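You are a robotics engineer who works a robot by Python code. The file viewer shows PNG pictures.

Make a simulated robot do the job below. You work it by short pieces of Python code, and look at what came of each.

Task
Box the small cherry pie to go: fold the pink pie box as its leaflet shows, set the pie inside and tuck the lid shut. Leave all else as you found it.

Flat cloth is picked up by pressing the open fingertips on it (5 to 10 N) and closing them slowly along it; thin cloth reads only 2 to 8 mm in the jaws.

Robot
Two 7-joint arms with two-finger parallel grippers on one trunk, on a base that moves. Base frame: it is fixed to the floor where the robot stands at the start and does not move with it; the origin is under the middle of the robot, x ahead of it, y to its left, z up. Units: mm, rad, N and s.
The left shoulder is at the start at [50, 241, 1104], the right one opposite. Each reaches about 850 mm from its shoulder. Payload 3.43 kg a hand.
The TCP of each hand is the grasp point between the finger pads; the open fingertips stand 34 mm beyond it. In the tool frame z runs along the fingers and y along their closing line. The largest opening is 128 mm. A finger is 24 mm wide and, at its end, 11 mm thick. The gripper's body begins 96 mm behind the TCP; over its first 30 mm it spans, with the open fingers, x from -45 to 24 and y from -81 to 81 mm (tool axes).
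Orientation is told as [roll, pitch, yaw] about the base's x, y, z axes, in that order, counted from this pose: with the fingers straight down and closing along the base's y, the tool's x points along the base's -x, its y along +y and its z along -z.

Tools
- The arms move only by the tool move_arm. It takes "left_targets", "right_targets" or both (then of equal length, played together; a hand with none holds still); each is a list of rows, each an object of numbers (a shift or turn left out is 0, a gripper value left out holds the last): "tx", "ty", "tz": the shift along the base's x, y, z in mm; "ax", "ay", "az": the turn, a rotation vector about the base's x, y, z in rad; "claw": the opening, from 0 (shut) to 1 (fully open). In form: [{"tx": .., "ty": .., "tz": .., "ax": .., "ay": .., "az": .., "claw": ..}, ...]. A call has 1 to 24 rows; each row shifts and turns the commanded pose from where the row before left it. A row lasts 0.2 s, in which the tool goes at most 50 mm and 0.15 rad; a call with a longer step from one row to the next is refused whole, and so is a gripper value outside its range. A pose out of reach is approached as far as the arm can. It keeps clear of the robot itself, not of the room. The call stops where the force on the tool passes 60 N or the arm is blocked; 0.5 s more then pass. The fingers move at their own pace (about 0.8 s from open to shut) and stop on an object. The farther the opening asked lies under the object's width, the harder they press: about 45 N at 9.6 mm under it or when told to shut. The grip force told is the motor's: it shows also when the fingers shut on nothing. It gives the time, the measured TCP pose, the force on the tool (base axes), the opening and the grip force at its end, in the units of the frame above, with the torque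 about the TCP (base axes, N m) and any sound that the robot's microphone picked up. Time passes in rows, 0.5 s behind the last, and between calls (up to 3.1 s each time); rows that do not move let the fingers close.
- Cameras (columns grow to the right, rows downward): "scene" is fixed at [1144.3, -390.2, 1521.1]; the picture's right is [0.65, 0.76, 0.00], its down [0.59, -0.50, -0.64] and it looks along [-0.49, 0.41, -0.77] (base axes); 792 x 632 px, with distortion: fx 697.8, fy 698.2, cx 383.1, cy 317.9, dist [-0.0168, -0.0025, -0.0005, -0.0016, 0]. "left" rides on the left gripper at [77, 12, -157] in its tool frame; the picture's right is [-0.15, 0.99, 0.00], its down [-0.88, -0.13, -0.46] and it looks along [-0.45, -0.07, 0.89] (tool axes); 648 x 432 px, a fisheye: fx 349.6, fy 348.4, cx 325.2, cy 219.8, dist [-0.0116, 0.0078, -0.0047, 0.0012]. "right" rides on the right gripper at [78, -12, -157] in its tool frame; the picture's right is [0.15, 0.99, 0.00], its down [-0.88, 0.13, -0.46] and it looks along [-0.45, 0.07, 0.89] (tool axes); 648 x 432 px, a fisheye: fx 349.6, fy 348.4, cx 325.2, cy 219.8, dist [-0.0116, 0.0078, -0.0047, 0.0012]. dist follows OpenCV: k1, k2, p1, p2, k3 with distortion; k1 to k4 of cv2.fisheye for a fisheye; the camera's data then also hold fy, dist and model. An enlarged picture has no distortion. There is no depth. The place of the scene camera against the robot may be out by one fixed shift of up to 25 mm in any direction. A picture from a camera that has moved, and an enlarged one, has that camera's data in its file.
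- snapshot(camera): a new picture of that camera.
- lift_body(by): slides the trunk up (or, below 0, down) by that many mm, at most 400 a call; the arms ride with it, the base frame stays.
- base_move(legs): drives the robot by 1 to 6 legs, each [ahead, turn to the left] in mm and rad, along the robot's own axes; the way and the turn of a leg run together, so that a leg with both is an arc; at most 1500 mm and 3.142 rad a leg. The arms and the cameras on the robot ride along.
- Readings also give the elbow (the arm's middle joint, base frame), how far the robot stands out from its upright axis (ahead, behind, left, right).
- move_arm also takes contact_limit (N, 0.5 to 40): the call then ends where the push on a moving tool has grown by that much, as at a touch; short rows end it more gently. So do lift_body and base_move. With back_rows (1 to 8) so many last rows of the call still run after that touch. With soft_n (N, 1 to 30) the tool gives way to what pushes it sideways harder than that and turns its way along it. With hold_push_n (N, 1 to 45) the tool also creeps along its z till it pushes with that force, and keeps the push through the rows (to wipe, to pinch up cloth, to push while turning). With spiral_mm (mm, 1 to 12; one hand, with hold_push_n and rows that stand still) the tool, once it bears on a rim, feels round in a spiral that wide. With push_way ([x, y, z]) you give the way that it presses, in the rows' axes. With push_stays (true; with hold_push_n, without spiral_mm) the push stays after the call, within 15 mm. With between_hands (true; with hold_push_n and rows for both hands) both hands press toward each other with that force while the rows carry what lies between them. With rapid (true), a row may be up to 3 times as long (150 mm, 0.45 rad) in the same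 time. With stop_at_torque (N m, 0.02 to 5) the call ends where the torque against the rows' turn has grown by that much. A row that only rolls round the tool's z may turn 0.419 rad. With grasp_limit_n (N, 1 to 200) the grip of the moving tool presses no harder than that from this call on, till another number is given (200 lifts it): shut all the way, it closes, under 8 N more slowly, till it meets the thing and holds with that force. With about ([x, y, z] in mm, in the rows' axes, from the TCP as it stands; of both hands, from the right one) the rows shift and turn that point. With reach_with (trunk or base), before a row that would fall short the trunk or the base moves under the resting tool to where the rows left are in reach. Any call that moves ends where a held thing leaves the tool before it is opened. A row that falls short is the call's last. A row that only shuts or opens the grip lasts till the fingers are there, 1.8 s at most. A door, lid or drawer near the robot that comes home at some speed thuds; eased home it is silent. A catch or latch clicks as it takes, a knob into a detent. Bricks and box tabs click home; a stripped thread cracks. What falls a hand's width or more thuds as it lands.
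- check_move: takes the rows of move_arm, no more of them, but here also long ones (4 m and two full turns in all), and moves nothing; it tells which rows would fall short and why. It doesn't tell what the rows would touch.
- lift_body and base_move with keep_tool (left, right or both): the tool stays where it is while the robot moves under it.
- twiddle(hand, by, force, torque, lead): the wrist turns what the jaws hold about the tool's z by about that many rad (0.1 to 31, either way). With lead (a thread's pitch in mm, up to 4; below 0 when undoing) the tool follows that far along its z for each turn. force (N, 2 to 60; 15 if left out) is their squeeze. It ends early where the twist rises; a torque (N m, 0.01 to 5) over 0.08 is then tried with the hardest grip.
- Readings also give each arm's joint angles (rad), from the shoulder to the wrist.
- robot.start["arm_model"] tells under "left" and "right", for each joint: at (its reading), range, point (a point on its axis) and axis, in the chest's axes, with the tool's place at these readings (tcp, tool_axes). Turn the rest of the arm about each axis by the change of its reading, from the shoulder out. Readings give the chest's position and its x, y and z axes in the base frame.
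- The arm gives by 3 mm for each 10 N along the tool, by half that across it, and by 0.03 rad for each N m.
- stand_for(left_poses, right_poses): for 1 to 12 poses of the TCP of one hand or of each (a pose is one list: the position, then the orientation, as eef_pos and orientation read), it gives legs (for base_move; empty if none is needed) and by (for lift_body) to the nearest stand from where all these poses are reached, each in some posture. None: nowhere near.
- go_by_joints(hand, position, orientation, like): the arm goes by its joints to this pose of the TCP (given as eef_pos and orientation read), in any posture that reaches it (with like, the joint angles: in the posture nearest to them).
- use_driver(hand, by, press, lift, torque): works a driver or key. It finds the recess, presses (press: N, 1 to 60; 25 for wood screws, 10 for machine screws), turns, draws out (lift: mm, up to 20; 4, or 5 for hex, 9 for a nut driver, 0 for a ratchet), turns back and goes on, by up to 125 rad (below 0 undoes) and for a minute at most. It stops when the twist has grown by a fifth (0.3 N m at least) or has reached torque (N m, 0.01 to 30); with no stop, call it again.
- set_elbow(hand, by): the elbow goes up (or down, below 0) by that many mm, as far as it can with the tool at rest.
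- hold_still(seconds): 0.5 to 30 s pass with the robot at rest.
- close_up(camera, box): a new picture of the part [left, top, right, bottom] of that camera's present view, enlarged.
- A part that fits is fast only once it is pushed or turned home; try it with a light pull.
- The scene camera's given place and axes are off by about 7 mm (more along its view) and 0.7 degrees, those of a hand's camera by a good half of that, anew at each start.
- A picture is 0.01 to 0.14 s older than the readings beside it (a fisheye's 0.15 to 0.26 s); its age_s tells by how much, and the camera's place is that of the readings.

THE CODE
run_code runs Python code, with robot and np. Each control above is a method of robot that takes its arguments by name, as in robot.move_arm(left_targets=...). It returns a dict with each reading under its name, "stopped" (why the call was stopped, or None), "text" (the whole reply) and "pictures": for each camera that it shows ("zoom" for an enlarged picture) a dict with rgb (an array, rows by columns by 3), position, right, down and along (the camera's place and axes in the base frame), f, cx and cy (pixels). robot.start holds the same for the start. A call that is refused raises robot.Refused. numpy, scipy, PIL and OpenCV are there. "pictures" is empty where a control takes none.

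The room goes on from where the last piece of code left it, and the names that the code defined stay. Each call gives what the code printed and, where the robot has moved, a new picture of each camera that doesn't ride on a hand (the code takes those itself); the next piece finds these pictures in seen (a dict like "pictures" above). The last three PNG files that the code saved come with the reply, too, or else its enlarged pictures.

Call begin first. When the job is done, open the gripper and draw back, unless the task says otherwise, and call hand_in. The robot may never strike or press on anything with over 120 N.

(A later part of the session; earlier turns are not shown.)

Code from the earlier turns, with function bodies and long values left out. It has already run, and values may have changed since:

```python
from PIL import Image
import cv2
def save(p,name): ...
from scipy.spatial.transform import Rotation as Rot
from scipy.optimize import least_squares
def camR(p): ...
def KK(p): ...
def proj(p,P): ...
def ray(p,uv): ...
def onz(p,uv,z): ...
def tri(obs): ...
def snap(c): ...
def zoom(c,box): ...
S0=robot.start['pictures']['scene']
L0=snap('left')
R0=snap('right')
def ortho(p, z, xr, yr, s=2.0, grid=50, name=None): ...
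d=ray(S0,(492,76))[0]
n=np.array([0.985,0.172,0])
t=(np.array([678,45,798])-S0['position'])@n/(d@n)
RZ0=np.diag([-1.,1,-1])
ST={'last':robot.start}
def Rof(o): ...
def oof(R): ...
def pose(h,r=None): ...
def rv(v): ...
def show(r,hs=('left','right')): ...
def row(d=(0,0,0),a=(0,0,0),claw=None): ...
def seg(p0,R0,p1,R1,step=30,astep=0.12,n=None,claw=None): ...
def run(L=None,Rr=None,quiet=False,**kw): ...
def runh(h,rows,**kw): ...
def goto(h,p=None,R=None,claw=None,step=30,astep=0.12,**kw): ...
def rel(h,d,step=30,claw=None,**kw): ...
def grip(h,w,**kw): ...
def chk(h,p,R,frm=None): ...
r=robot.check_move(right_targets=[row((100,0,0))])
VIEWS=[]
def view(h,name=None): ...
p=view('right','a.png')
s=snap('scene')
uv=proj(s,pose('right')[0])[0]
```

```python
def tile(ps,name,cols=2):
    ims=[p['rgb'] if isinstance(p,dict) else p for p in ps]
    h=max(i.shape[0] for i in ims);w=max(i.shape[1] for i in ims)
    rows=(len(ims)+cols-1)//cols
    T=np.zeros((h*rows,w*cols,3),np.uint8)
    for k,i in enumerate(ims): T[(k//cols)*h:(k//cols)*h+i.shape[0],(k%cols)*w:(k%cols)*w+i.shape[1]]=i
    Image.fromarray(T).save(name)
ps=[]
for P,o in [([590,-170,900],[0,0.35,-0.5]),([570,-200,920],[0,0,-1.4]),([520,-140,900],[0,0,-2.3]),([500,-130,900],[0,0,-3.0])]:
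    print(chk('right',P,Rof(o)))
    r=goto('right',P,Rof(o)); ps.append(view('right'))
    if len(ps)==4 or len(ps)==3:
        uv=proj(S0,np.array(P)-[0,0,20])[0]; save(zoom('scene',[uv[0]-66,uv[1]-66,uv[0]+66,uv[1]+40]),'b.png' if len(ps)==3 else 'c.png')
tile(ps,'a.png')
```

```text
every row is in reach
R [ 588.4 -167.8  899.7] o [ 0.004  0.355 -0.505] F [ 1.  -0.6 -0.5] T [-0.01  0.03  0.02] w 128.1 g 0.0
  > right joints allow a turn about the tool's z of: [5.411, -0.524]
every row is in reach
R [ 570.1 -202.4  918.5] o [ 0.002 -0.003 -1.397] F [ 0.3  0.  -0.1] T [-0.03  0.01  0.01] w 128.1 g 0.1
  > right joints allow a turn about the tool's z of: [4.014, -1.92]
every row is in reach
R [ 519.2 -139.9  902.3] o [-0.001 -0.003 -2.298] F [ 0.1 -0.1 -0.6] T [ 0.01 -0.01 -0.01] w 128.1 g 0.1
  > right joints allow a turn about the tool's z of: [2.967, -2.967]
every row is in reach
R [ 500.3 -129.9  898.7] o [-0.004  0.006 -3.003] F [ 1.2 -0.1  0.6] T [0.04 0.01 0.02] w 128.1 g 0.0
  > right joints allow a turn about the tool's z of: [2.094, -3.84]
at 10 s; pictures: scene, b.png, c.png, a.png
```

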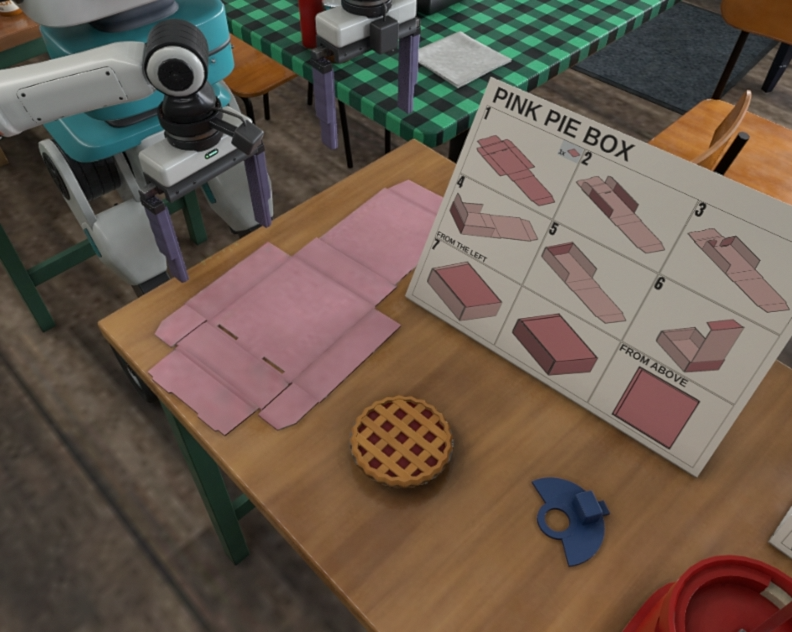

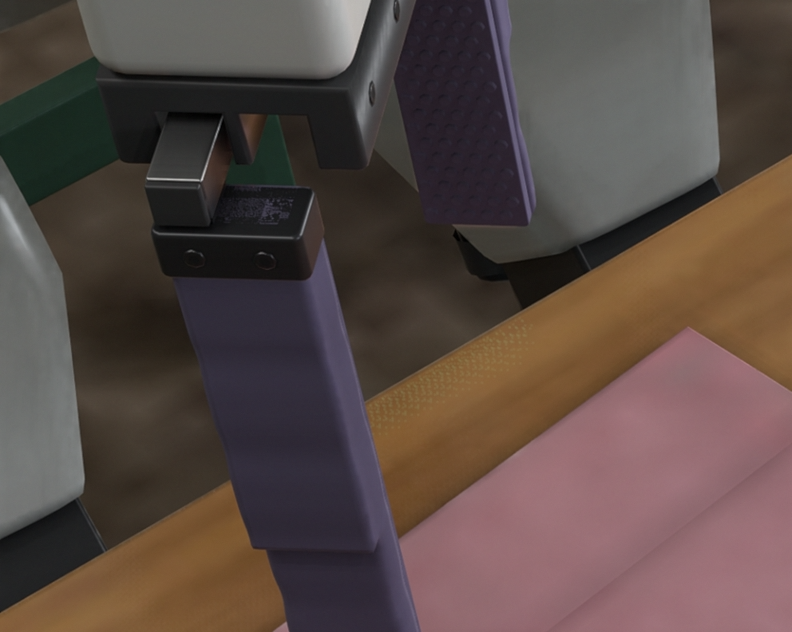

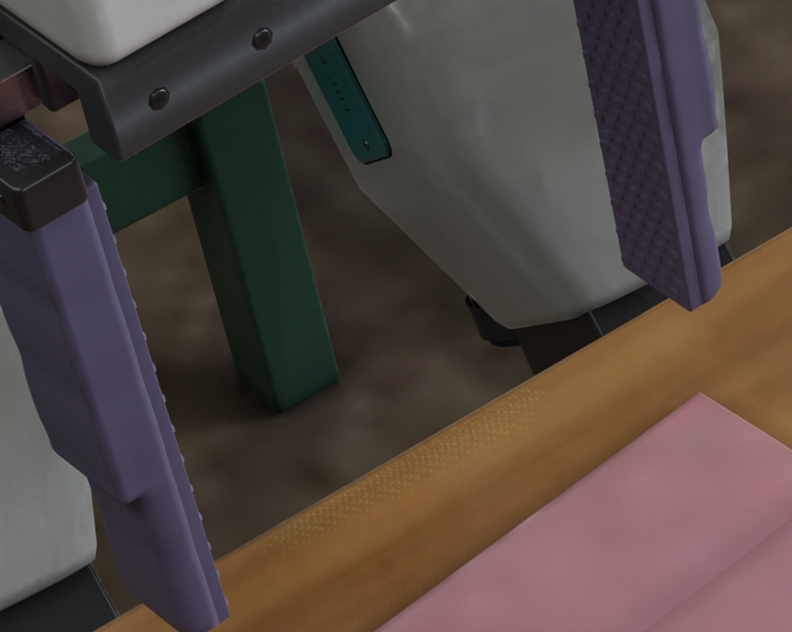

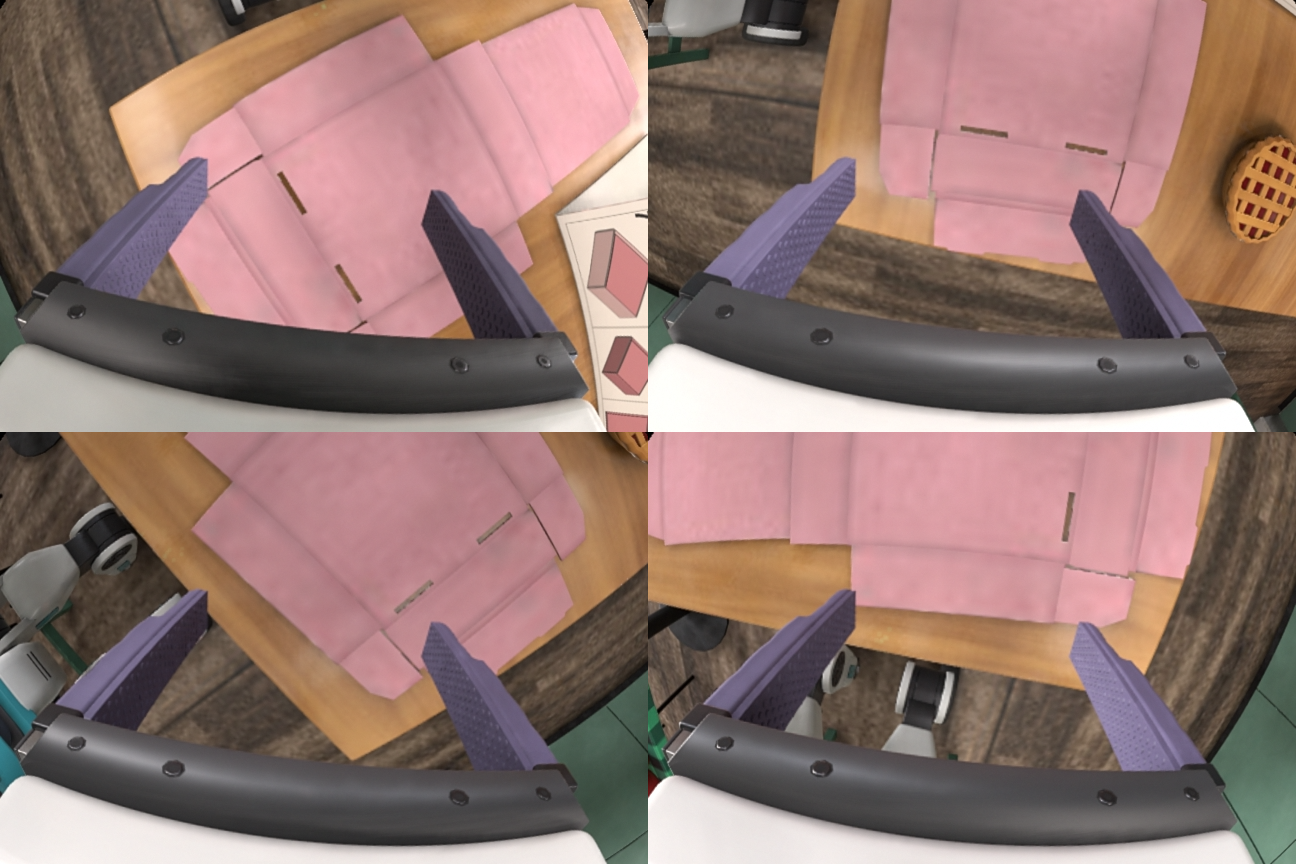

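```python
goto('right',[420,-380,930],Rof([0,0,-2.3]))
ps=[]
for P,o in [([530,100,900],[0,0,0]),([590,-60,920],[0,0.3,0.2]),([560,-120,920],[0,0,1.0]),([540,-80,910],[0,0,1.8]),([520,-40,900],[0,0,2.8]),([500,60,900],[0,0.25,3.1])]:
    t=chk('left',P,Rof(o)); print(t)
    if 'every' not in t: continue
    r=goto('left',P,Rof(o)); ps.append(view('left'))
tile(ps,'a.png')
```

```text
R [ 419.6 -378.7  927.3] o [-0.003  0.002 -2.3  ] F [ 0.4 -0.3 -0.2] T [ 0.01  0.01 -0.02] w 128.1 g 0.1
  > right joints allow a turn about the tool's z of: [3.142, -2.618]
every row is in reach
L [530.5 100.2 898.4] o [0.001 0.002 0.   ] F [ 0.2  0.2 -0.5] T [-0.01 -0.02 -0.03] w 128.2 g 0.1
  > left joints allow a turn about the tool's z of: [0.698, -5.236]
left hand would fall short: row 1 (row 1: the arm is stretched; short by 63.0 mm and 0.122 rad; no clear posture reaches the last pose from here; it does with the base 200.0 mm ahead and 0.0 to the left; it does with the tool turned by [-0.279, -0.436, 0.105] rad about the base axes; with reach_with the robot looks for a place from which the rows are in reach)
left hand would fall short: row 1 (row 1: the arm would meet the robot's body; short by 44.0 mm and 0.192 rad; no clear posture reaches the last pose from here; it does with the base 100.0 mm ahead and 0.0 to the left; it does with the tool turned by [-0.14, -0.227, 0.0] rad about the base axes; with reach_with the robot looks for a place from which the rows are in reach)
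every row is in reach
L [541.5 -79.7 912.5] o [ 0.004 -0.005  1.802] F [ 0.5 -0.4  0.3] T [-0.01 -0.05  0.01] w 128.2 g 0.0
  > left joints allow a turn about the tool's z of: [2.443, -3.491]
every row is in reach
L [518.3 -40.  898.2] o [-0.008  0.007  2.798] F [-0.3 -0.6  0.4] T [0.01 0.02 0.05] w 128.2 g 0.0
  > left joints allow a turn about the tool's z of: [3.665, -2.269]
every row is in reach
L [500.2  56.9 898.5] o [0.006 0.248 3.097] F [-0.2 -0.7  0.6] T [-0.02  0.   -0.01] w 128.2 g 0.0
  > left joints allow a turn about the tool's z of: [4.189, -1.745]
at 20 s; pictures: scene, a.png
```

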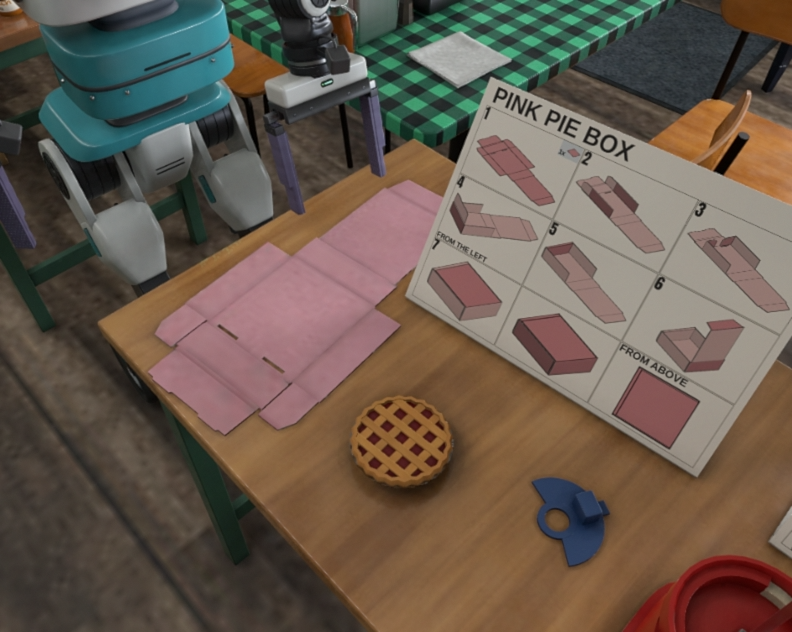

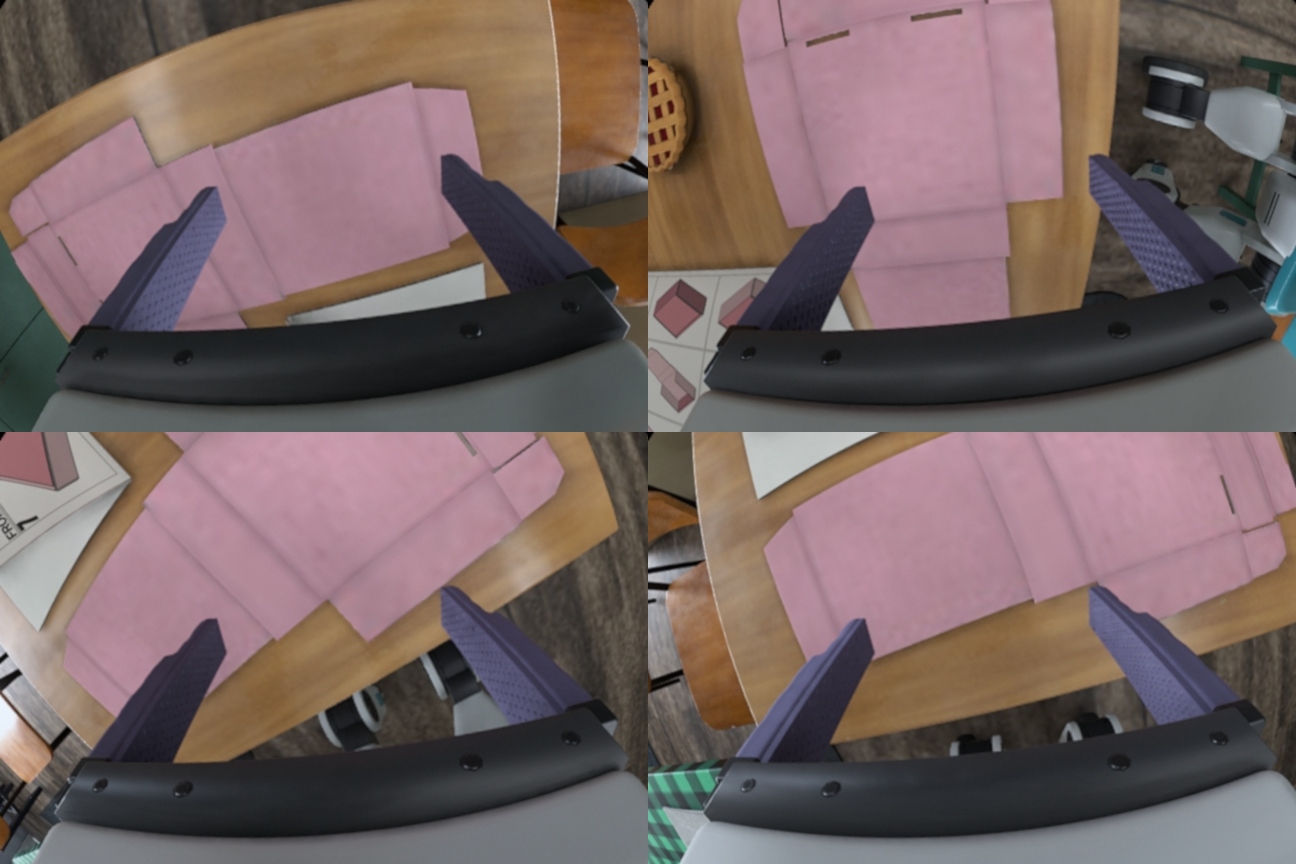

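```python
OBS={0:dict(B=(286,70),C=(288,115),D=(293,170),E=(295,209),G=(475,53),H=(526,59),I=(635,85),M=(497,238)),
1:dict(A=(403,16),G=(433,60),H=(479,40),I=(575,4),F=(109,107),B=(280,173),C=(304,213),D=(338,265),E=(359,302),L=(532,266),N=(518,221),M=(556,215)),
2:dict(B=(313,128),C=(360,135),D=(418,146),E=(458,152)),
3:dict(A=(192,96),G=(232,50),B=(396,181),C=(432,150),D=(479,111),E=(511,83),F=(353,328)),
4:dict(B=(419,109),C=(423,60),G=(203,113),H=(143,111),I=(17,112)),
5:dict(A=(134,118),G=(159,167),H=(211,145),I=(411,82),J=(466,91),B=(61,238),C=(76,266),M=(288,318)),
6:dict(B=(314,11),C=(263,19),D=(201,33),E=(159,45),A=(414,197),G=(359,202),H=(362,257),L=(141,228)),
7:dict(A=(369,210),G=(328,168),H=(277,209),F=(619,99),B=(475,23),N=(183,19),M=(130,48)),
8:dict(H=(387,171),B=(585,81),C=(574,44)),
'S':dict(A=(270,242),F=(99,323),I=(388,188),J=(408,180),L=(400,326),M=(406,296),B=(218,325),C=(237,338),D=(263,358),E=(283,372),G=(293,256),H=(319,237))}
names=sorted({k for o in OBS.values() for k in o})
CAL={'left':np.zeros(6),'right':np.zeros(6),'scene':np.zeros(6)}
def corr(p,cam=None,cal=None):
    cam=cam or p.get('hand','scene'); c=(cal or CAL)[cam]; q=dict(p)
    if cam=='scene':
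        q['position']=p['position']+c[:3]; M=rv(c[3:])
    else:
        Rt=p['tcp'][1]; q['position']=p['position']+Rt@c[:3]; M=rv(Rt@c[3:])
    for k in ('right','down','along'): q[k]=M@p[k]
    return q
getv=lambda k: S0 if k=='S' else VIEWS[k]
X0=np.array([tri([(getv(k),o[n]) for k,o in OBS.items() if n in o])[0] for n in names])
def unpack(x): return {'left':x[:6],'right':x[6:12],'scene':x[12:18]},x[18:].reshape(-1,3)
def res(x,verbose=False):
    cal,X=unpack(x); out=[]
    for k,o in OBS.items():
        q=corr(getv(k),cal=cal)
        e=proj(q,[X[names.index(n)] for n in o])-np.array(list(o.values()))
        if verbose: print(k,{n:tuple(np.round(v,1)) for n,v in zip(o,e)})
        out+=list(e.ravel())
    for h in('left','right'): out+=list(cal[h][:3]/3)+list(cal[h][3:]/0.006)
    out+=list(cal['scene'][:3]/15)+list(cal['scene'][3:]/0.012)
    zs=[X[names.index(n)][2] for n in 'ABCDEGHIJLN']; out+=list((np.array(zs)-np.mean(zs))/0.7)
    return np.array(out)
sol=least_squares(res,np.r_[np.zeros(18),X0.ravel()],loss='soft_l1',x_scale='jac')
cal,X=unpack(sol.x); res(sol.x,True)
for k in cal: print(k,cal[k][:3],cal[k][3:]*1000)
for n,x in zip(names,X): print(n,x)
for h in ('left','right'):
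    p=[v for v in VIEWS if v['hand']==h][0]; P,Rt=p['tcp']
    T=np.array([[12,-64,34],[-12,-64,34],[12,64,34],[-12,64,34]])@Rt.T+P
    print(h,proj(p,T).ravel(),proj(corr(p,cal=cal),T).ravel())
```

```text
0 {'B': (np.float64(0.5), np.float64(-0.4)), 'C': (np.float64(1.4), np.float64(-1.5)), 'D': (np.float64(0.2), np.float64(-0.4)), 'E': (np.float64(1.1), np.float64(-1.2)), 'G': (np.float64(1.3), np.float64(-1.2)), 'H': (np.float64(2.1), np.float64(1.4)), 'I': (np.float64(0.8), np.float64(4.7)), 'M': (np.float64(0.5), np.float64(-0.1))}
1 {'A': (np.float64(-1.1), np.float64(-0.3)), 'G': (np.float64(-0.2), np.float64(0.2)), 'H': (np.float64(-0.9), np.float64(-0.1)), 'I': (np.float64(-1.7), np.float64(0.2)), 'F': (np.float64(-0.3), np.float64(4.1)), 'B': (np.float64(-1.4), np.float64(0.3)), 'C': (np.float64(0.1), np.float64(0.4)), 'D': (np.float64(-1.0), np.float64(0.9)), 'E': (np.float64(0.8), np.float64(-0.2)), 'L': (np.float64(0.2), np.float64(-2.8)), 'N': (np.float64(3.4), np.float64(-1.6)), 'M': (np.float64(1.0), np.float64(-0.3))}
2 {'B': (np.float64(0.2), np.float64(2.1)), 'C': (np.float64(-1.0), np.float64(1.1)), 'D': (np.float64(-0.3), np.float64(-0.3)), 'E': (np.float64(-0.4), np.float64(1.2))}
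3 {'A': (np.float64(0.3), np.float64(0.2)), 'G': (np.float64(0.2), np.float64(-1.0)), 'B': (np.float64(0.0), np.float64(-1.0)), 'C': (np.float64(-0.5), np.float64(0.2)), 'D': (np.float64(-0.7), np.float64(-0.3)), 'E': (np.float64(-0.2), np.float64(0.2)), 'F': (np.float64(-0.1), np.float64(-1.2))}
4 {'B': (np.float64(-2.2), np.float64(0.5)), 'C': (np.float64(1.0), np.float64(1.4)), 'G': (np.float64(0.1), np.float64(0.5)), 'H': (np.float64(-0.6), np.float64(0.1)), 'I': (np.float64(-0.3), np.float64(-1.1))}
5 {'A': (np.float64(-0.3), np.float64(0.0)), 'G': (np.float64(-0.1), np.float64(0.5)), 'H': (np.float64(1.1), np.float64(-0.1)), 'I': (np.float64(-0.2), np.float64(-1.0)), 'J': (np.float64(-0.3), np.float64(-0.4)), 'B': (np.float64(0.3), np.float64(0.9)), 'C': (np.float64(3.1), np.float64(0.9)), 'M': (np.float64(1.1), np.float64(-0.0))}
6 {'B': (np.float64(-1.2), np.float64(0.4)), 'C': (np.float64(-0.1), np.float64(0.3)), 'D': (np.float64(-1.1), np.float64(-0.0)), 'E': (np.float64(-1.0), np.float64(-0.3)), 'A': (np.float64(-1.2), np.float64(0.4)), 'G': (np.float64(-0.9), np.float64(1.9)), 'H': (np.float64(-1.1), np.float64(-0.5)), 'L': (np.float64(-1.0), np.float64(-0.8))}
7 {'A': (np.float64(-0.9), np.float64(0.4)), 'G': (np.float64(2.0), np.float64(-0.4)), 'H': (np.float64(0.7), np.float64(-2.2)), 'F': (np.float64(0.3), np.float64(4.2)), 'B': (np.float64(6.3), np.float64(3.6)), 'N': (np.float64(0.4), np.float64(-1.8)), 'M': (np.float64(4.7), np.float64(-8.8))}
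8 {'H': (np.float64(0.3), np.float64(2.0)), 'B': (np.float64(0.4), np.float64(-0.3)), 'C': (np.float64(-1.7), np.float64(-1.2))}
S {'A': (np.float64(-0.4), np.float64(-0.4)), 'F': (np.float64(0.1), np.float64(-0.3)), 'I': (np.float64(-0.8), np.float64(-0.2)), 'J': (np.float64(3.3), np.float64(0.5)), 'L': (np.float64(0.4), np.float64(0.0)), 'M': (np.float64(-0.2), np.float64(-0.3)), 'B': (np.float64(0.6), np.float64(0.1)), 'C': (np.float64(0.2), np.float64(0.5)), 'D': (np.float64(0.1), np.float64(-0.1)), 'E': (np.float64(0.1), np.float64(0.7)), 'G': (np.float64(-0.6), np.float64(-0.3)), 'H': (np.float64(-1.2), np.float64(-0.1))}
left [-1.788 -1.919 -1.085] [2.987 0.24  8.473]
right [-1.731  4.201 -0.294] [  0.15    1.926 -14.591]
scene [16.644  1.14   4.03 ] [ 7.771  5.929 24.643]
A [466.985 -46.017 805.378]
B [ 560.36  -186.899  805.298]
C [ 596.073 -179.484  805.849]
D [ 644.213 -170.006  805.637]
E [ 679.891 -162.939  805.659]
F [ 450.842 -309.557  799.48 ]
G [512.471 -36.088 805.013]
H [503.729  15.505 805.736]
I [479.513 168.598 805.539]
J [489.717 210.649 805.736]
L [713.656   1.749 805.606]
M [678.605  40.424 808.91 ]
N [668.503  -0.288 805.354]
left [216.092 189.164 226.12  223.651 427.994 159.621 429.177 196.648] [220.753 185.942 230.849 220.528 432.3   155.113 433.702 192.189]
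right [222.995 157.929 221.786 194.999 434.739 187.267 424.745 221.76 ] [215.028 153.478 213.516 190.645 427.125 185.424 416.885 220.153]
at 20 s; pictures: none, as the robot has not moved
```

```python
CAL.update(cal); PTS=dict(zip(names,X))
R0['hand']='right';R0['tcp']=pose('right',robot.start); L0['hand']='left';L0['tcp']=pose('left',robot.start)
q=corr(R0)
print('leg feet',onz(q,[(320,113),(472,132)],0))
print('wheels',onz(q,[(405,28),(530,62)],70))
print('scene leg',onz(corr(S0),[(235,562)],0))
def cview(h,name=None): 
    p=robot.snapshot(camera=h)['pictures'][h]
    if h!='scene': p['hand']=h; p['tcp']=pose(h)
    q=corr(p)
    if name: save(q,name)
    return q
def czoom(h,box,name=None):
    p=zoom(h,box)
    if h!='scene': p['hand']=h; p['tcp']=pose(h)
    q=corr(p)
    if name: save(q,name)
    return q
goto('left',[480,100,900],Rof([0,0,1.77]),claw=0)
goto('right',[450,-200,900],Rof([0,0,-1.37]),claw=0)
czoom('left',[270,130,400,260],'a.png'); czoom('right',[250,130,380,260],'b.png')
SC=corr(S0)
uv=proj(SC,pose('right')[0])[0]; czoom('scene',[uv[0]-66,uv[1]-66,uv[0]+66,uv[1]+40],'c.png');
```

```text
leg feet [[ 462.19  -251.752    0.   ]
 [ 422.095  263.731    0.   ]]
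wheels [[148.948 -53.928  70.   ]
 [129.603 377.025  70.   ]]
scene leg [[ 505.276 -277.831    0.   ]]
L [481.3 103.2 900.8] o [ 0.001 -0.002  1.77 ] F [-0.1 -0.3 -0.3] T [ 0.01 -0.02  0.02] w 0.0 g 35.2
  > left joints allow a turn about the tool's z of: [2.618, -3.316]
R [ 450.3 -200.6  900.8] o [ 0.003 -0.001 -1.372] F [-0.7 -0.3 -0.1] T [0.02 0.02 0.01] w 0.2 g 34.4
  > right joints allow a turn about the tool's z of: [3.665, -2.269]
at 25 s; pictures: scene, a.png, b.png, c.png
```

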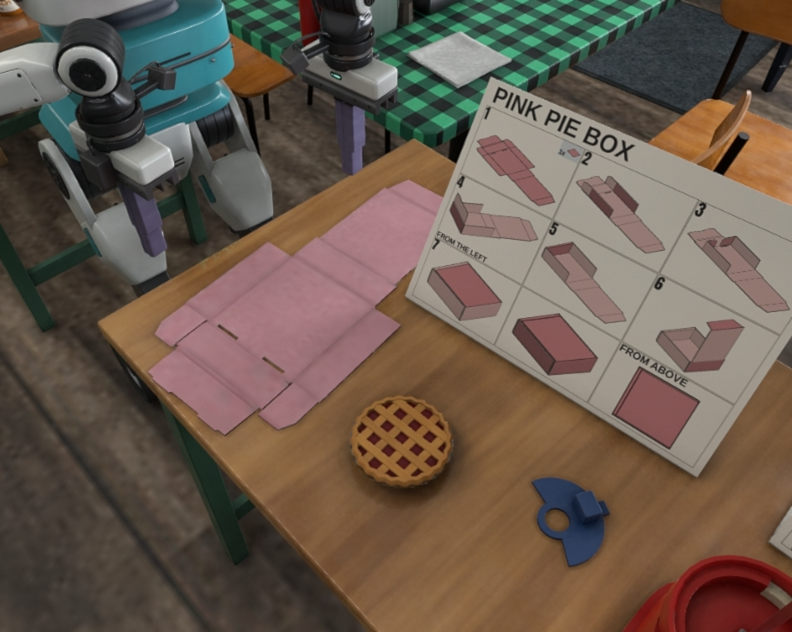

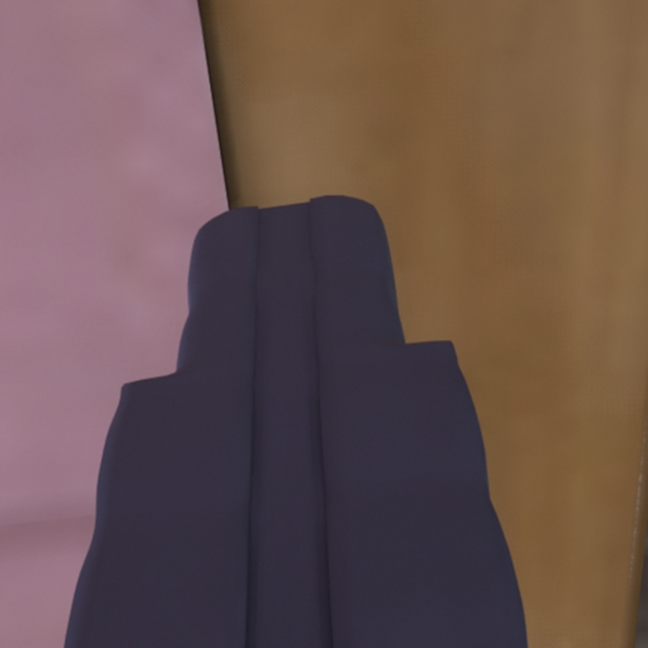

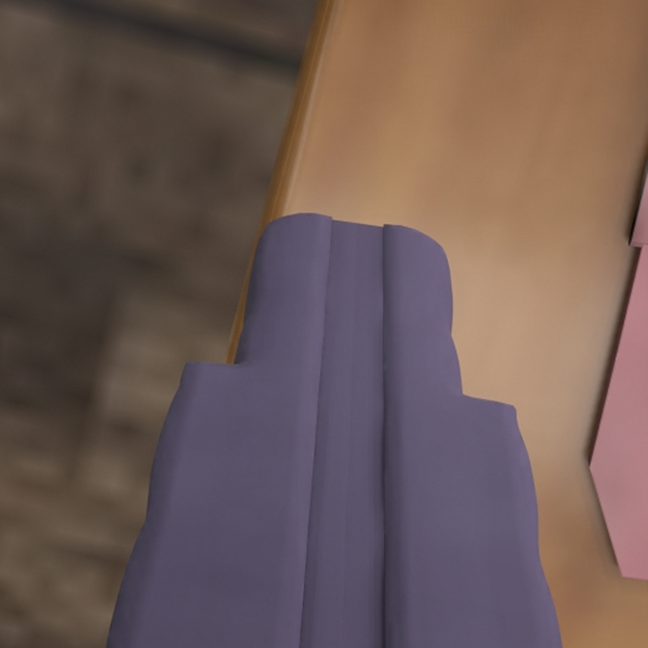

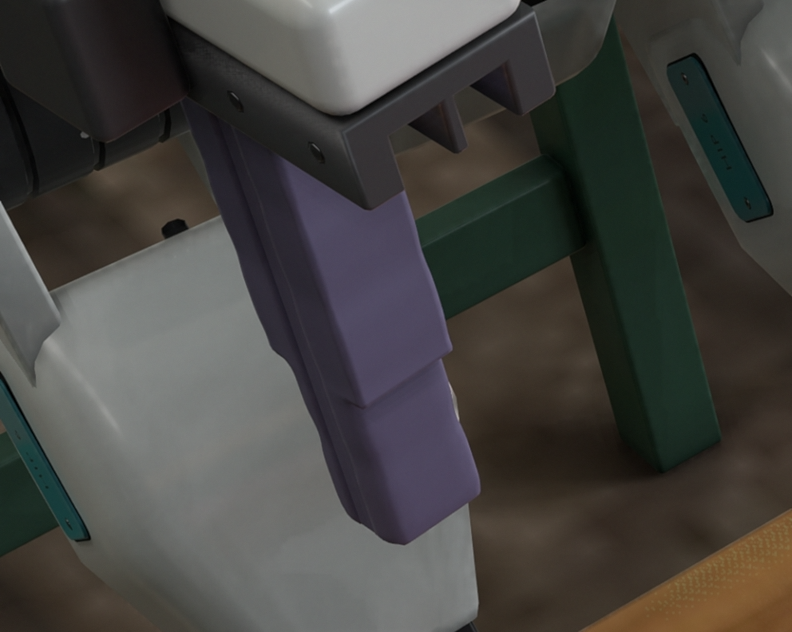

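```python
print(tri([(corr(VIEWS[4]),(277,260)),(corr(VIEWS[6]),(527,92)),(corr(VIEWS[2]),(127,15))]))
print(tri([(corr(VIEWS[4]),(277,230)),(corr(VIEWS[6]),(497,82))]))
print(tri([(corr(VIEWS[3]),(103,105)),(corr(R0),(520,28))]))
print(tri([(corr(VIEWS[6]),(527,92)),(corr(R0),(407,5))]))
print(chk('right',[430,-150,900],Rof([0,0.5,-3.0])))
goto('right',[430,-150,900],Rof([0,0.0,-3.14]),claw=1)
goto('right',[380,-150,900],Rof([0,-0.1,-3.14]))
p=cview('right','a.png')
```

```text
(array([   7.603, -141.883,  216.938]), [1.7, 2.4, 2.9])
(array([ -89.733, -132.852, -140.195]), [14.3, 14.3])
(array([107.45 , 139.431, 372.842]), [4.3, 4.3])
(array([ 155.241, -141.579,  455.945]), [4.5, 4.5])
every row is in reach
R [ 429.  -150.2  901.2] o [0.001 0.006 3.137] F [-0.3  0.   1.2] T [-0.02  0.    0.02] w 127.8 g 0.1
  > right joints allow a turn about the tool's z of: [1.745, -4.189]
R [ 381.3 -149.8  900.1] o [-0.005 -0.104 -3.135] F [0.5 0.  0.1] T [ 0.01 -0.03 -0.01] w 127.8 g 0.0
  > right joints allow a turn about the tool's z of: [1.745, -4.189]
at 29 s; pictures: scene, a.png
```

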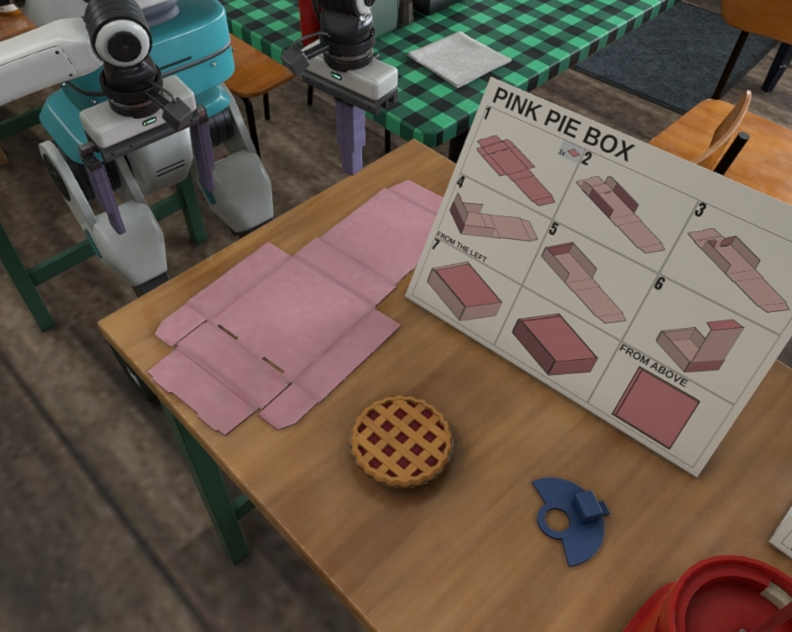

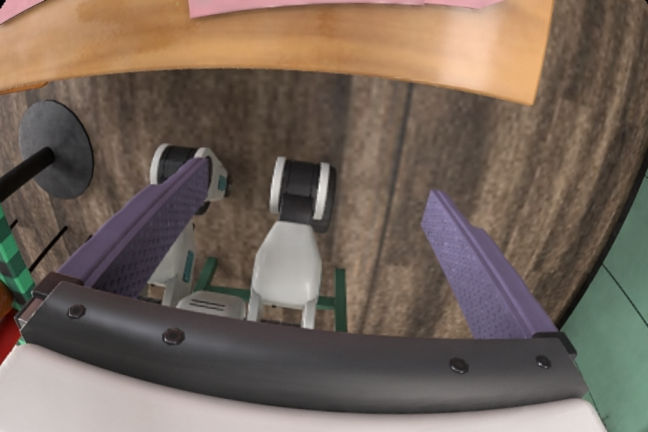

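```python
goto('left',[390,170,920],Rof([0,0,1.77]))
goto('right',[380,-190,920],Rof([0,0,-2.3]))
r=robot.base_move(legs=[[0,-0.6],[160,0],[0,0.7]]); show(r); print(r['robot x, y, heading'],r['chest position'],r['trunk travel left (down, up)'])
tile([cview('left'),cview('right')],'a.png')
```

```text
L [389.3 169.8 921.8] o [-0.005  0.     1.775] F [ 0.1 -0.3  0.6] T [-0.03  0.   -0.03] w 0.0 g 35.2
  > left joints allow a turn about the tool's z of: [2.793, -3.142]
R [ 378.9 -189.4  918.5] o [ 0.001  0.004 -2.294] F [-0.1  0.7  0.7] T [-0.01  0.04  0.02] w 127.8 g 0.1
  > right joints allow a turn about the tool's z of: [2.618, -3.316]
L [505.  113.3 921.1] o [-0.004  0.     1.868] F [-0.4 -0.8 -0.8] T [ 0.01 -0.03  0.03] w 0.0 g 34.7
R [ 528.3 -247.8  919.2] o [ 0.006 -0.002 -2.205] F [-0.1  0.5 -0.4] T [ 0.02 -0.03  0.04] w 127.8 g 0.1
[132.2, -94.1, 0.093] [132.7, -92.4, 1104.0] [-276.0, 125.0]
at 37 s; pictures: scene, a.png
```

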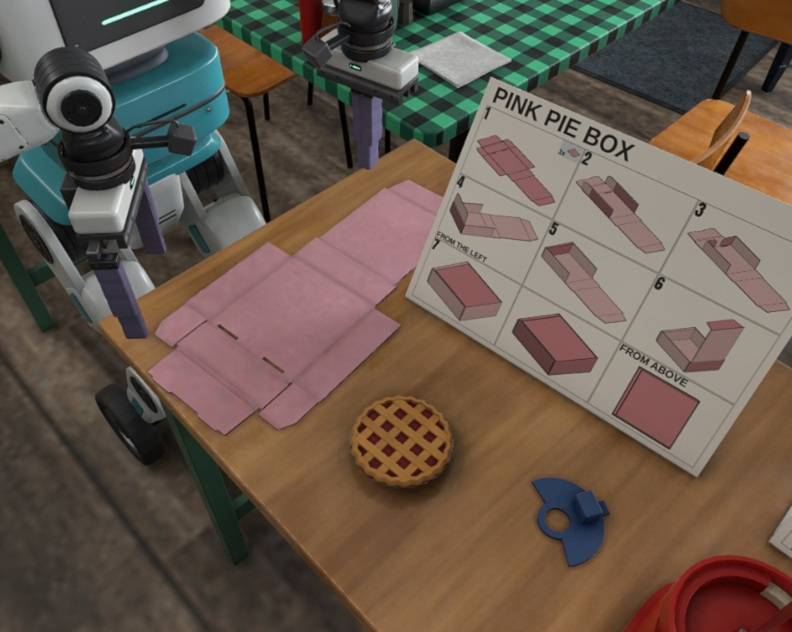

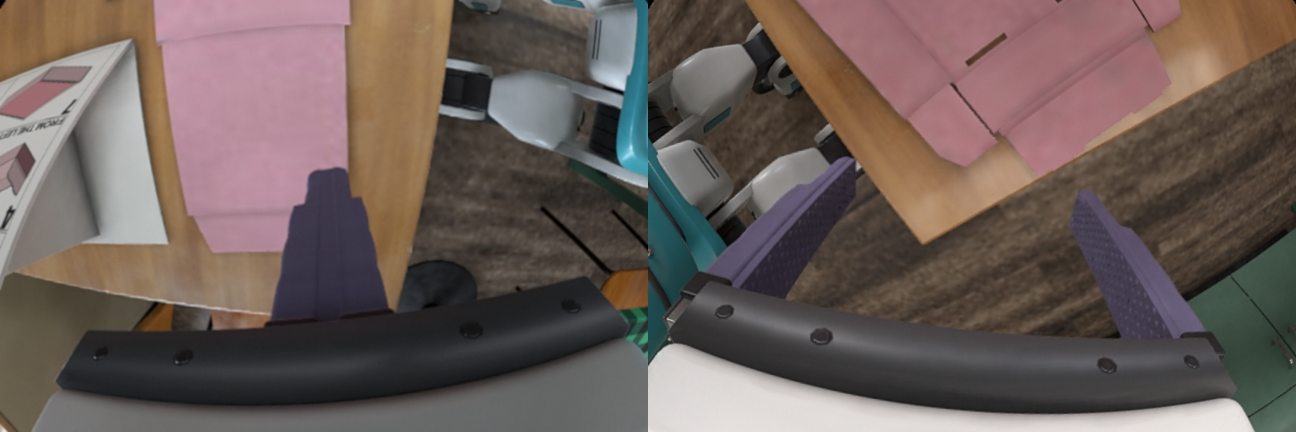

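```python
BX={'o':np.array([605.0,-99.4,802.5]),'th':np.radians(11.33)}
def BR(): return rv([0,0,BX['th']])
def W(p): return np.asarray(p,float)@BR().T+BX['o']
def Bx(p): return (np.asarray(p,float)-BX['o'])@BR()
def orthob(p,z,xr,yr,s=3.0,grid=20,name=None):
    # box frame: X up in the picture, Y to the left
    Wd=int((yr[1]-yr[0])*s);H=int((xr[1]-xr[0])*s)
    ys=yr[1]-(np.arange(Wd)+.5)/s; xs=xr[1]-(np.arange(H)+.5)/s
    X,Y=np.meshgrid(xs,ys,indexing='ij')
    uv=proj(p,W(np.c_[X.ravel(),Y.ravel(),np.full(X.size,z)])).astype(np.float32).reshape(H,Wd,2)
    im=cv2.remap(p['rgb'],uv[...,0],uv[...,1],cv2.INTER_CUBIC).copy()
    if grid:
        ov=im.copy()
        for x in np.arange(np.ceil(xr[0]/grid)*grid,xr[1],grid):
            r=int((xr[1]-x)*s); cv2.line(ov,(0,r),(Wd,r),(255,255,0),1)
            for i in (im,ov): cv2.putText(i,str(int(x)),(2,r-2),0,0.4,(255,255,255),1)
        for y in np.arange(np.ceil(yr[0]/grid)*grid,yr[1],grid):
            c=int((yr[1]-y)*s); cv2.line(ov,(c,0),(c,H),(255,255,0),1)
            for i in (im,ov): cv2.putText(i,str(int(y)),(c+2,12),0,0.4,(255,255,255),1)
        im=cv2.addWeighted(im,0.78,ov,0.22,0)
    if name: Image.fromarray(im).save(name)
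    return im
z=czoom('scene',[130,170,450,445])
orthob(z,3,(-140,140),(-210,160),3.5,name='a.png')
orthob(corr(VIEWS[5]),3,(-100,100),(60,340),3.5,name='b.png')
goto('right',W([-10,-60,125]),Rof([0,0,-1.37]))
p=cview('right'); orthob(p,3,(-140,140),(-210,160),3.5,name='c.png');
```

```text
R [ 606.8 -159.6  927.4] o [-0.005 -0.002 -1.368] F [-0.8 -0.1  0.3] T [0.01 0.02 0.  ] w 127.8 g 0.1
  > right joints allow a turn about the tool's z of: [3.491, -2.443]
at 39 s; pictures: scene, a.png, b.png, c.png
```

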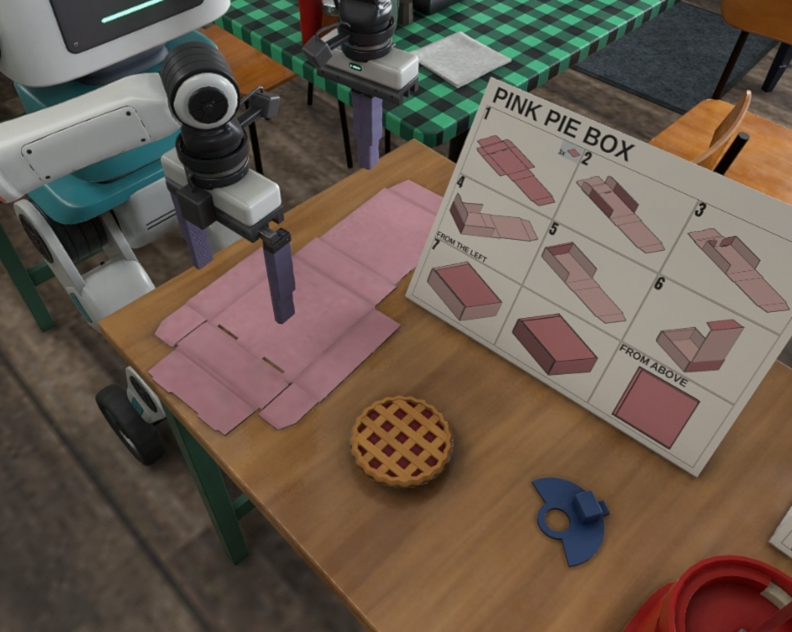

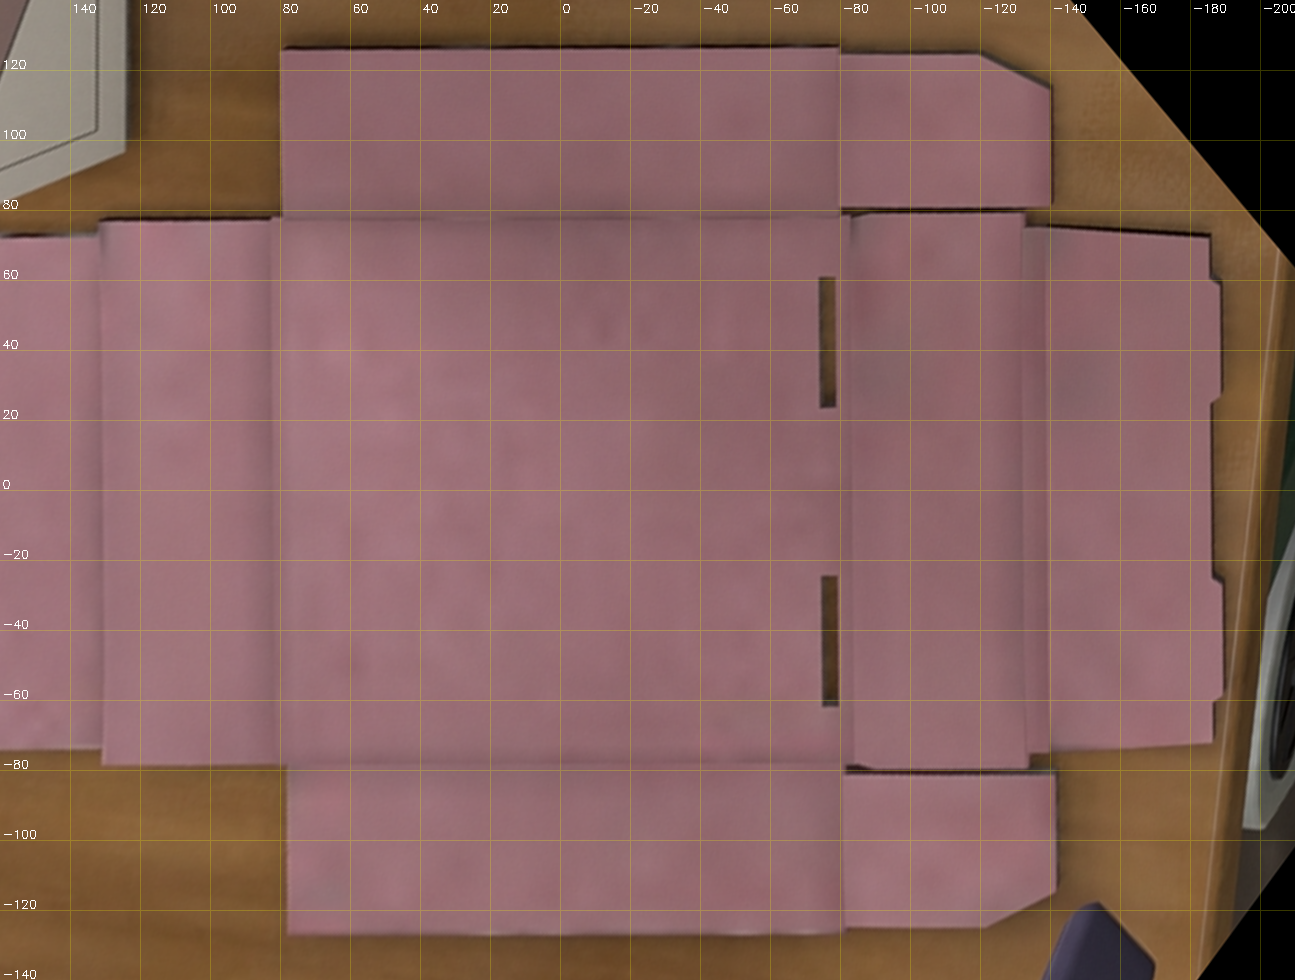

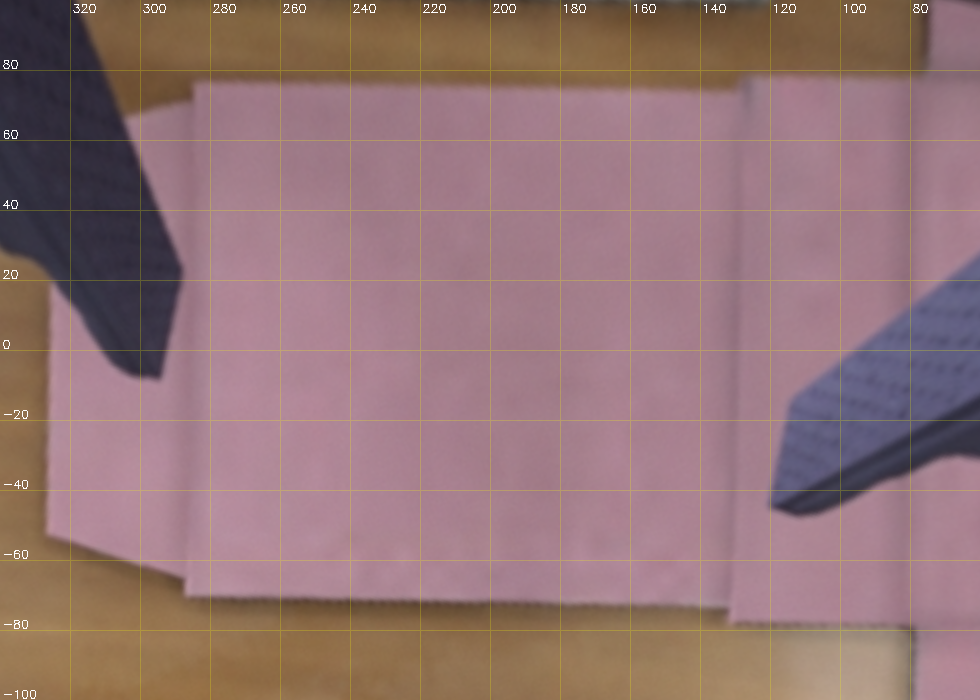

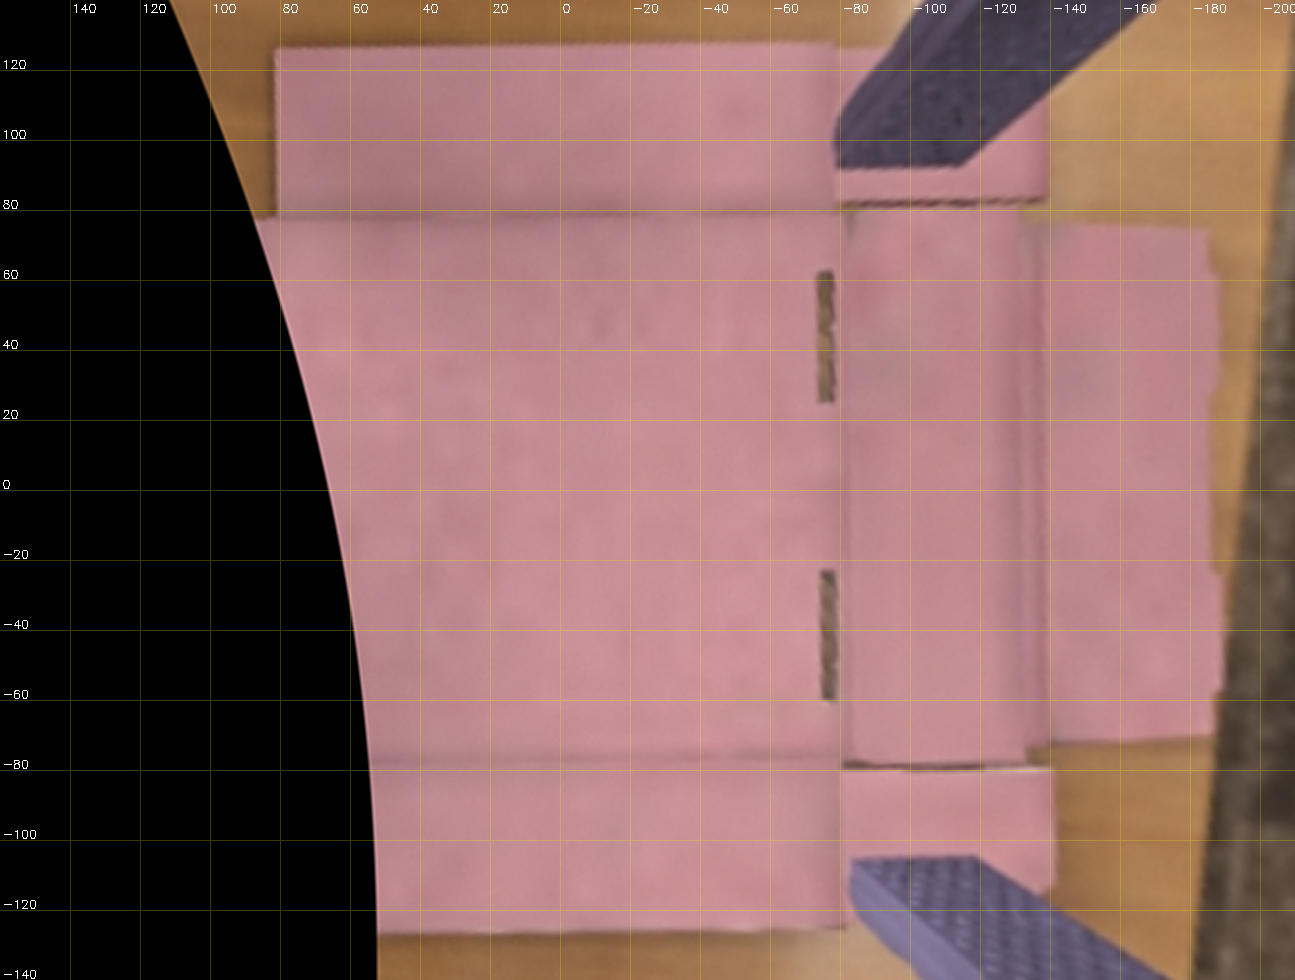

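```python
def mkR(z,x):
    z=np.asarray(z,float); z=z/np.linalg.norm(z); x=np.asarray(x,float); x=x-z*(x@z); x/=np.linalg.norm(x)
    return BR()@np.c_[x,np.cross(z,x),z]
def tcp_for(pb,R,off=(0,0,34)): return W(pb)-R@np.asarray(off,float)
def tipb(h,off=(0,0,34)):
    P,R=pose(h); return Bx(P+R@np.asarray(off,float))
def Fb(h): return np.array(ST['last'][h+'_ft_force'])@BR()
def turn_to(h,p,R,sign,**kw):
    # go there the long way round if needed; sign = sense of the turn about base z
    p0,R0=pose(h); a=Rot.from_matrix(R@R0.T).as_rotvec()
    if a[2]*sign<0 or np.linalg.norm(a)>2.5:
        Rm=rv([0,0,sign*1.6])@R0; pm=(p0+np.asarray(p))/2
        return runh(h,seg(p0,R0,pm,Rm,30,0.14)+seg(pm,Rm,p,R,30,0.14),**kw)
    return goto(h,p,R,**kw)
RR=mkR([0,0,-1],[0,-1,0])
turn_to('right',tcp_for([40,-70,70],RR),RR,-1)
t=np.radians(35); RL=mkR([0,-np.sin(t),-np.cos(t)],[0,-1,0])
print(chk('left',tcp_for([0,45,40],RL),RL))
goto('left',tcp_for([-5,45,40],RL),RL,claw=50/128)
print(tipb('left'),tipb('right'))
```

```text
R [ 656.4 -159.2  906.3] o [0.003 0.002 1.763] F [-0.3  0.5  0.3] T [-0.01  0.02  0.  ] w 127.8 g 0.1
  > right joints allow a turn about the tool's z of: [0.524, -5.411]
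every row is in reach
L [587.7 -38.4 870.2] o [0.    0.611 1.762] F [ 0.1 -0.4  0.1] T [-0.02 -0.03 -0.02] w 49.6 g 0.1
  > left joints allow a turn about the tool's z of: [2.618, -4.189]
[-5.106 43.705 39.851] [ 38.812 -68.806  69.4  ]
at 46 s; pictures: scene
```

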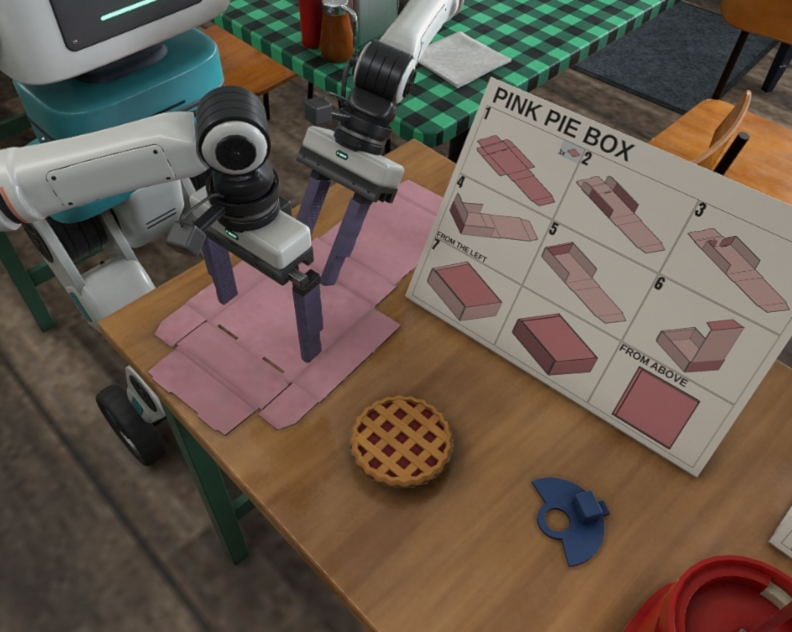

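```python
def relb(h,d,**kw): return rel(h,BR()@np.asarray(d,float),**kw)
def gotip(h,pb,R,off=(0,0,34),**kw): return goto(h,tcp_for(pb,R,off),R,**kw)
gotip('left',[0,40,18],RL)
relb('left',[0,0,-16],step=1.5,contact_limit=3); print(tipb('left',(-12,0,34)),Fb('left'))
# right: tool y
print('tool y in box',RR[:,1]@BR())
t=np.radians(4); RF=mkR([-np.sin(t),0,-np.cos(t)],[0,-1,0]); wR=90
sy=np.sign((RF[:,1]@BR())[0]); offF=(0,sy*wR/2,34)
gotip('right',[134,-45,12],RF,offF,claw=wR/128)
relb('right',[0,0,-18],step=1.5,contact_limit=3); print(tipb('right',offF),Fb('right'))
uv=proj(SC,W([126,-45,0]))[0]; czoom('scene',[uv[0]-66,uv[1]-70,uv[0]+66,uv[1]+35],'a.png'); cview('right','b.png');
```

```text
L [593.  -41.  847.4] o [0.001 0.61  1.77 ] F [0.2 0.9 0.1] T [ 0.01 -0.03  0.  ] w 49.6 g 0.0
  > left joints allow a turn about the tool's z of: [2.618, -4.189]
L [593.1 -40.6 837.9] o [0.001 0.61  1.772] F [-0.7 -0.1  0.9] T [ 0.01 -0.04 -0.01] w 49.6 g 0.1
  STOPPED: stopped in row 10 (left hand): the force on the tool changed by as much as was asked; the commanded pose now lies on the row's line, as far along as the tool got
  > left joints allow a turn about the tool's z of: [2.443, -3.491]
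  > stopped in row 10 (left hand): the force on the tool changed by as much as was asked; the commanded pose now lies on the row's line, as far along as the tool got
[-0.117 50.35   0.658] [-0.706  0.039  0.9  ]
tool y in box [-1.  0.  0.]
R [ 703.5 -126.8  850.3] o [0.076 0.    1.767] F [-0.5 -1.  -1. ] T [ 0.01 -0.01 -0.03] w 89.9 g 0.1
  > right joints allow a turn about the tool's z of: [0.698, -5.236]
R [ 702.9 -126.4  837.4] o [0.072 0.    1.767] F [-0.2  0.  -0.1] T [ 0.01 -0.02 -0.02] w 89.9 g 0.0
  STOPPED: stopped in row 11 (right hand): the force on the tool changed by as much as was asked; the commanded pose now lies on the row's line, as far along as the tool got
  > right joints allow a turn about the tool's z of: [0.698, -5.236]
  > stopped in row 11 (right hand): the force on the tool changed by as much as was asked; the commanded pose now lies on the row's line, as far along as the tool got
[133.125 -45.773  -2.249] [-0.196  0.039 -0.1  ]
at 53 s; pictures: scene, a.png, b.png
```

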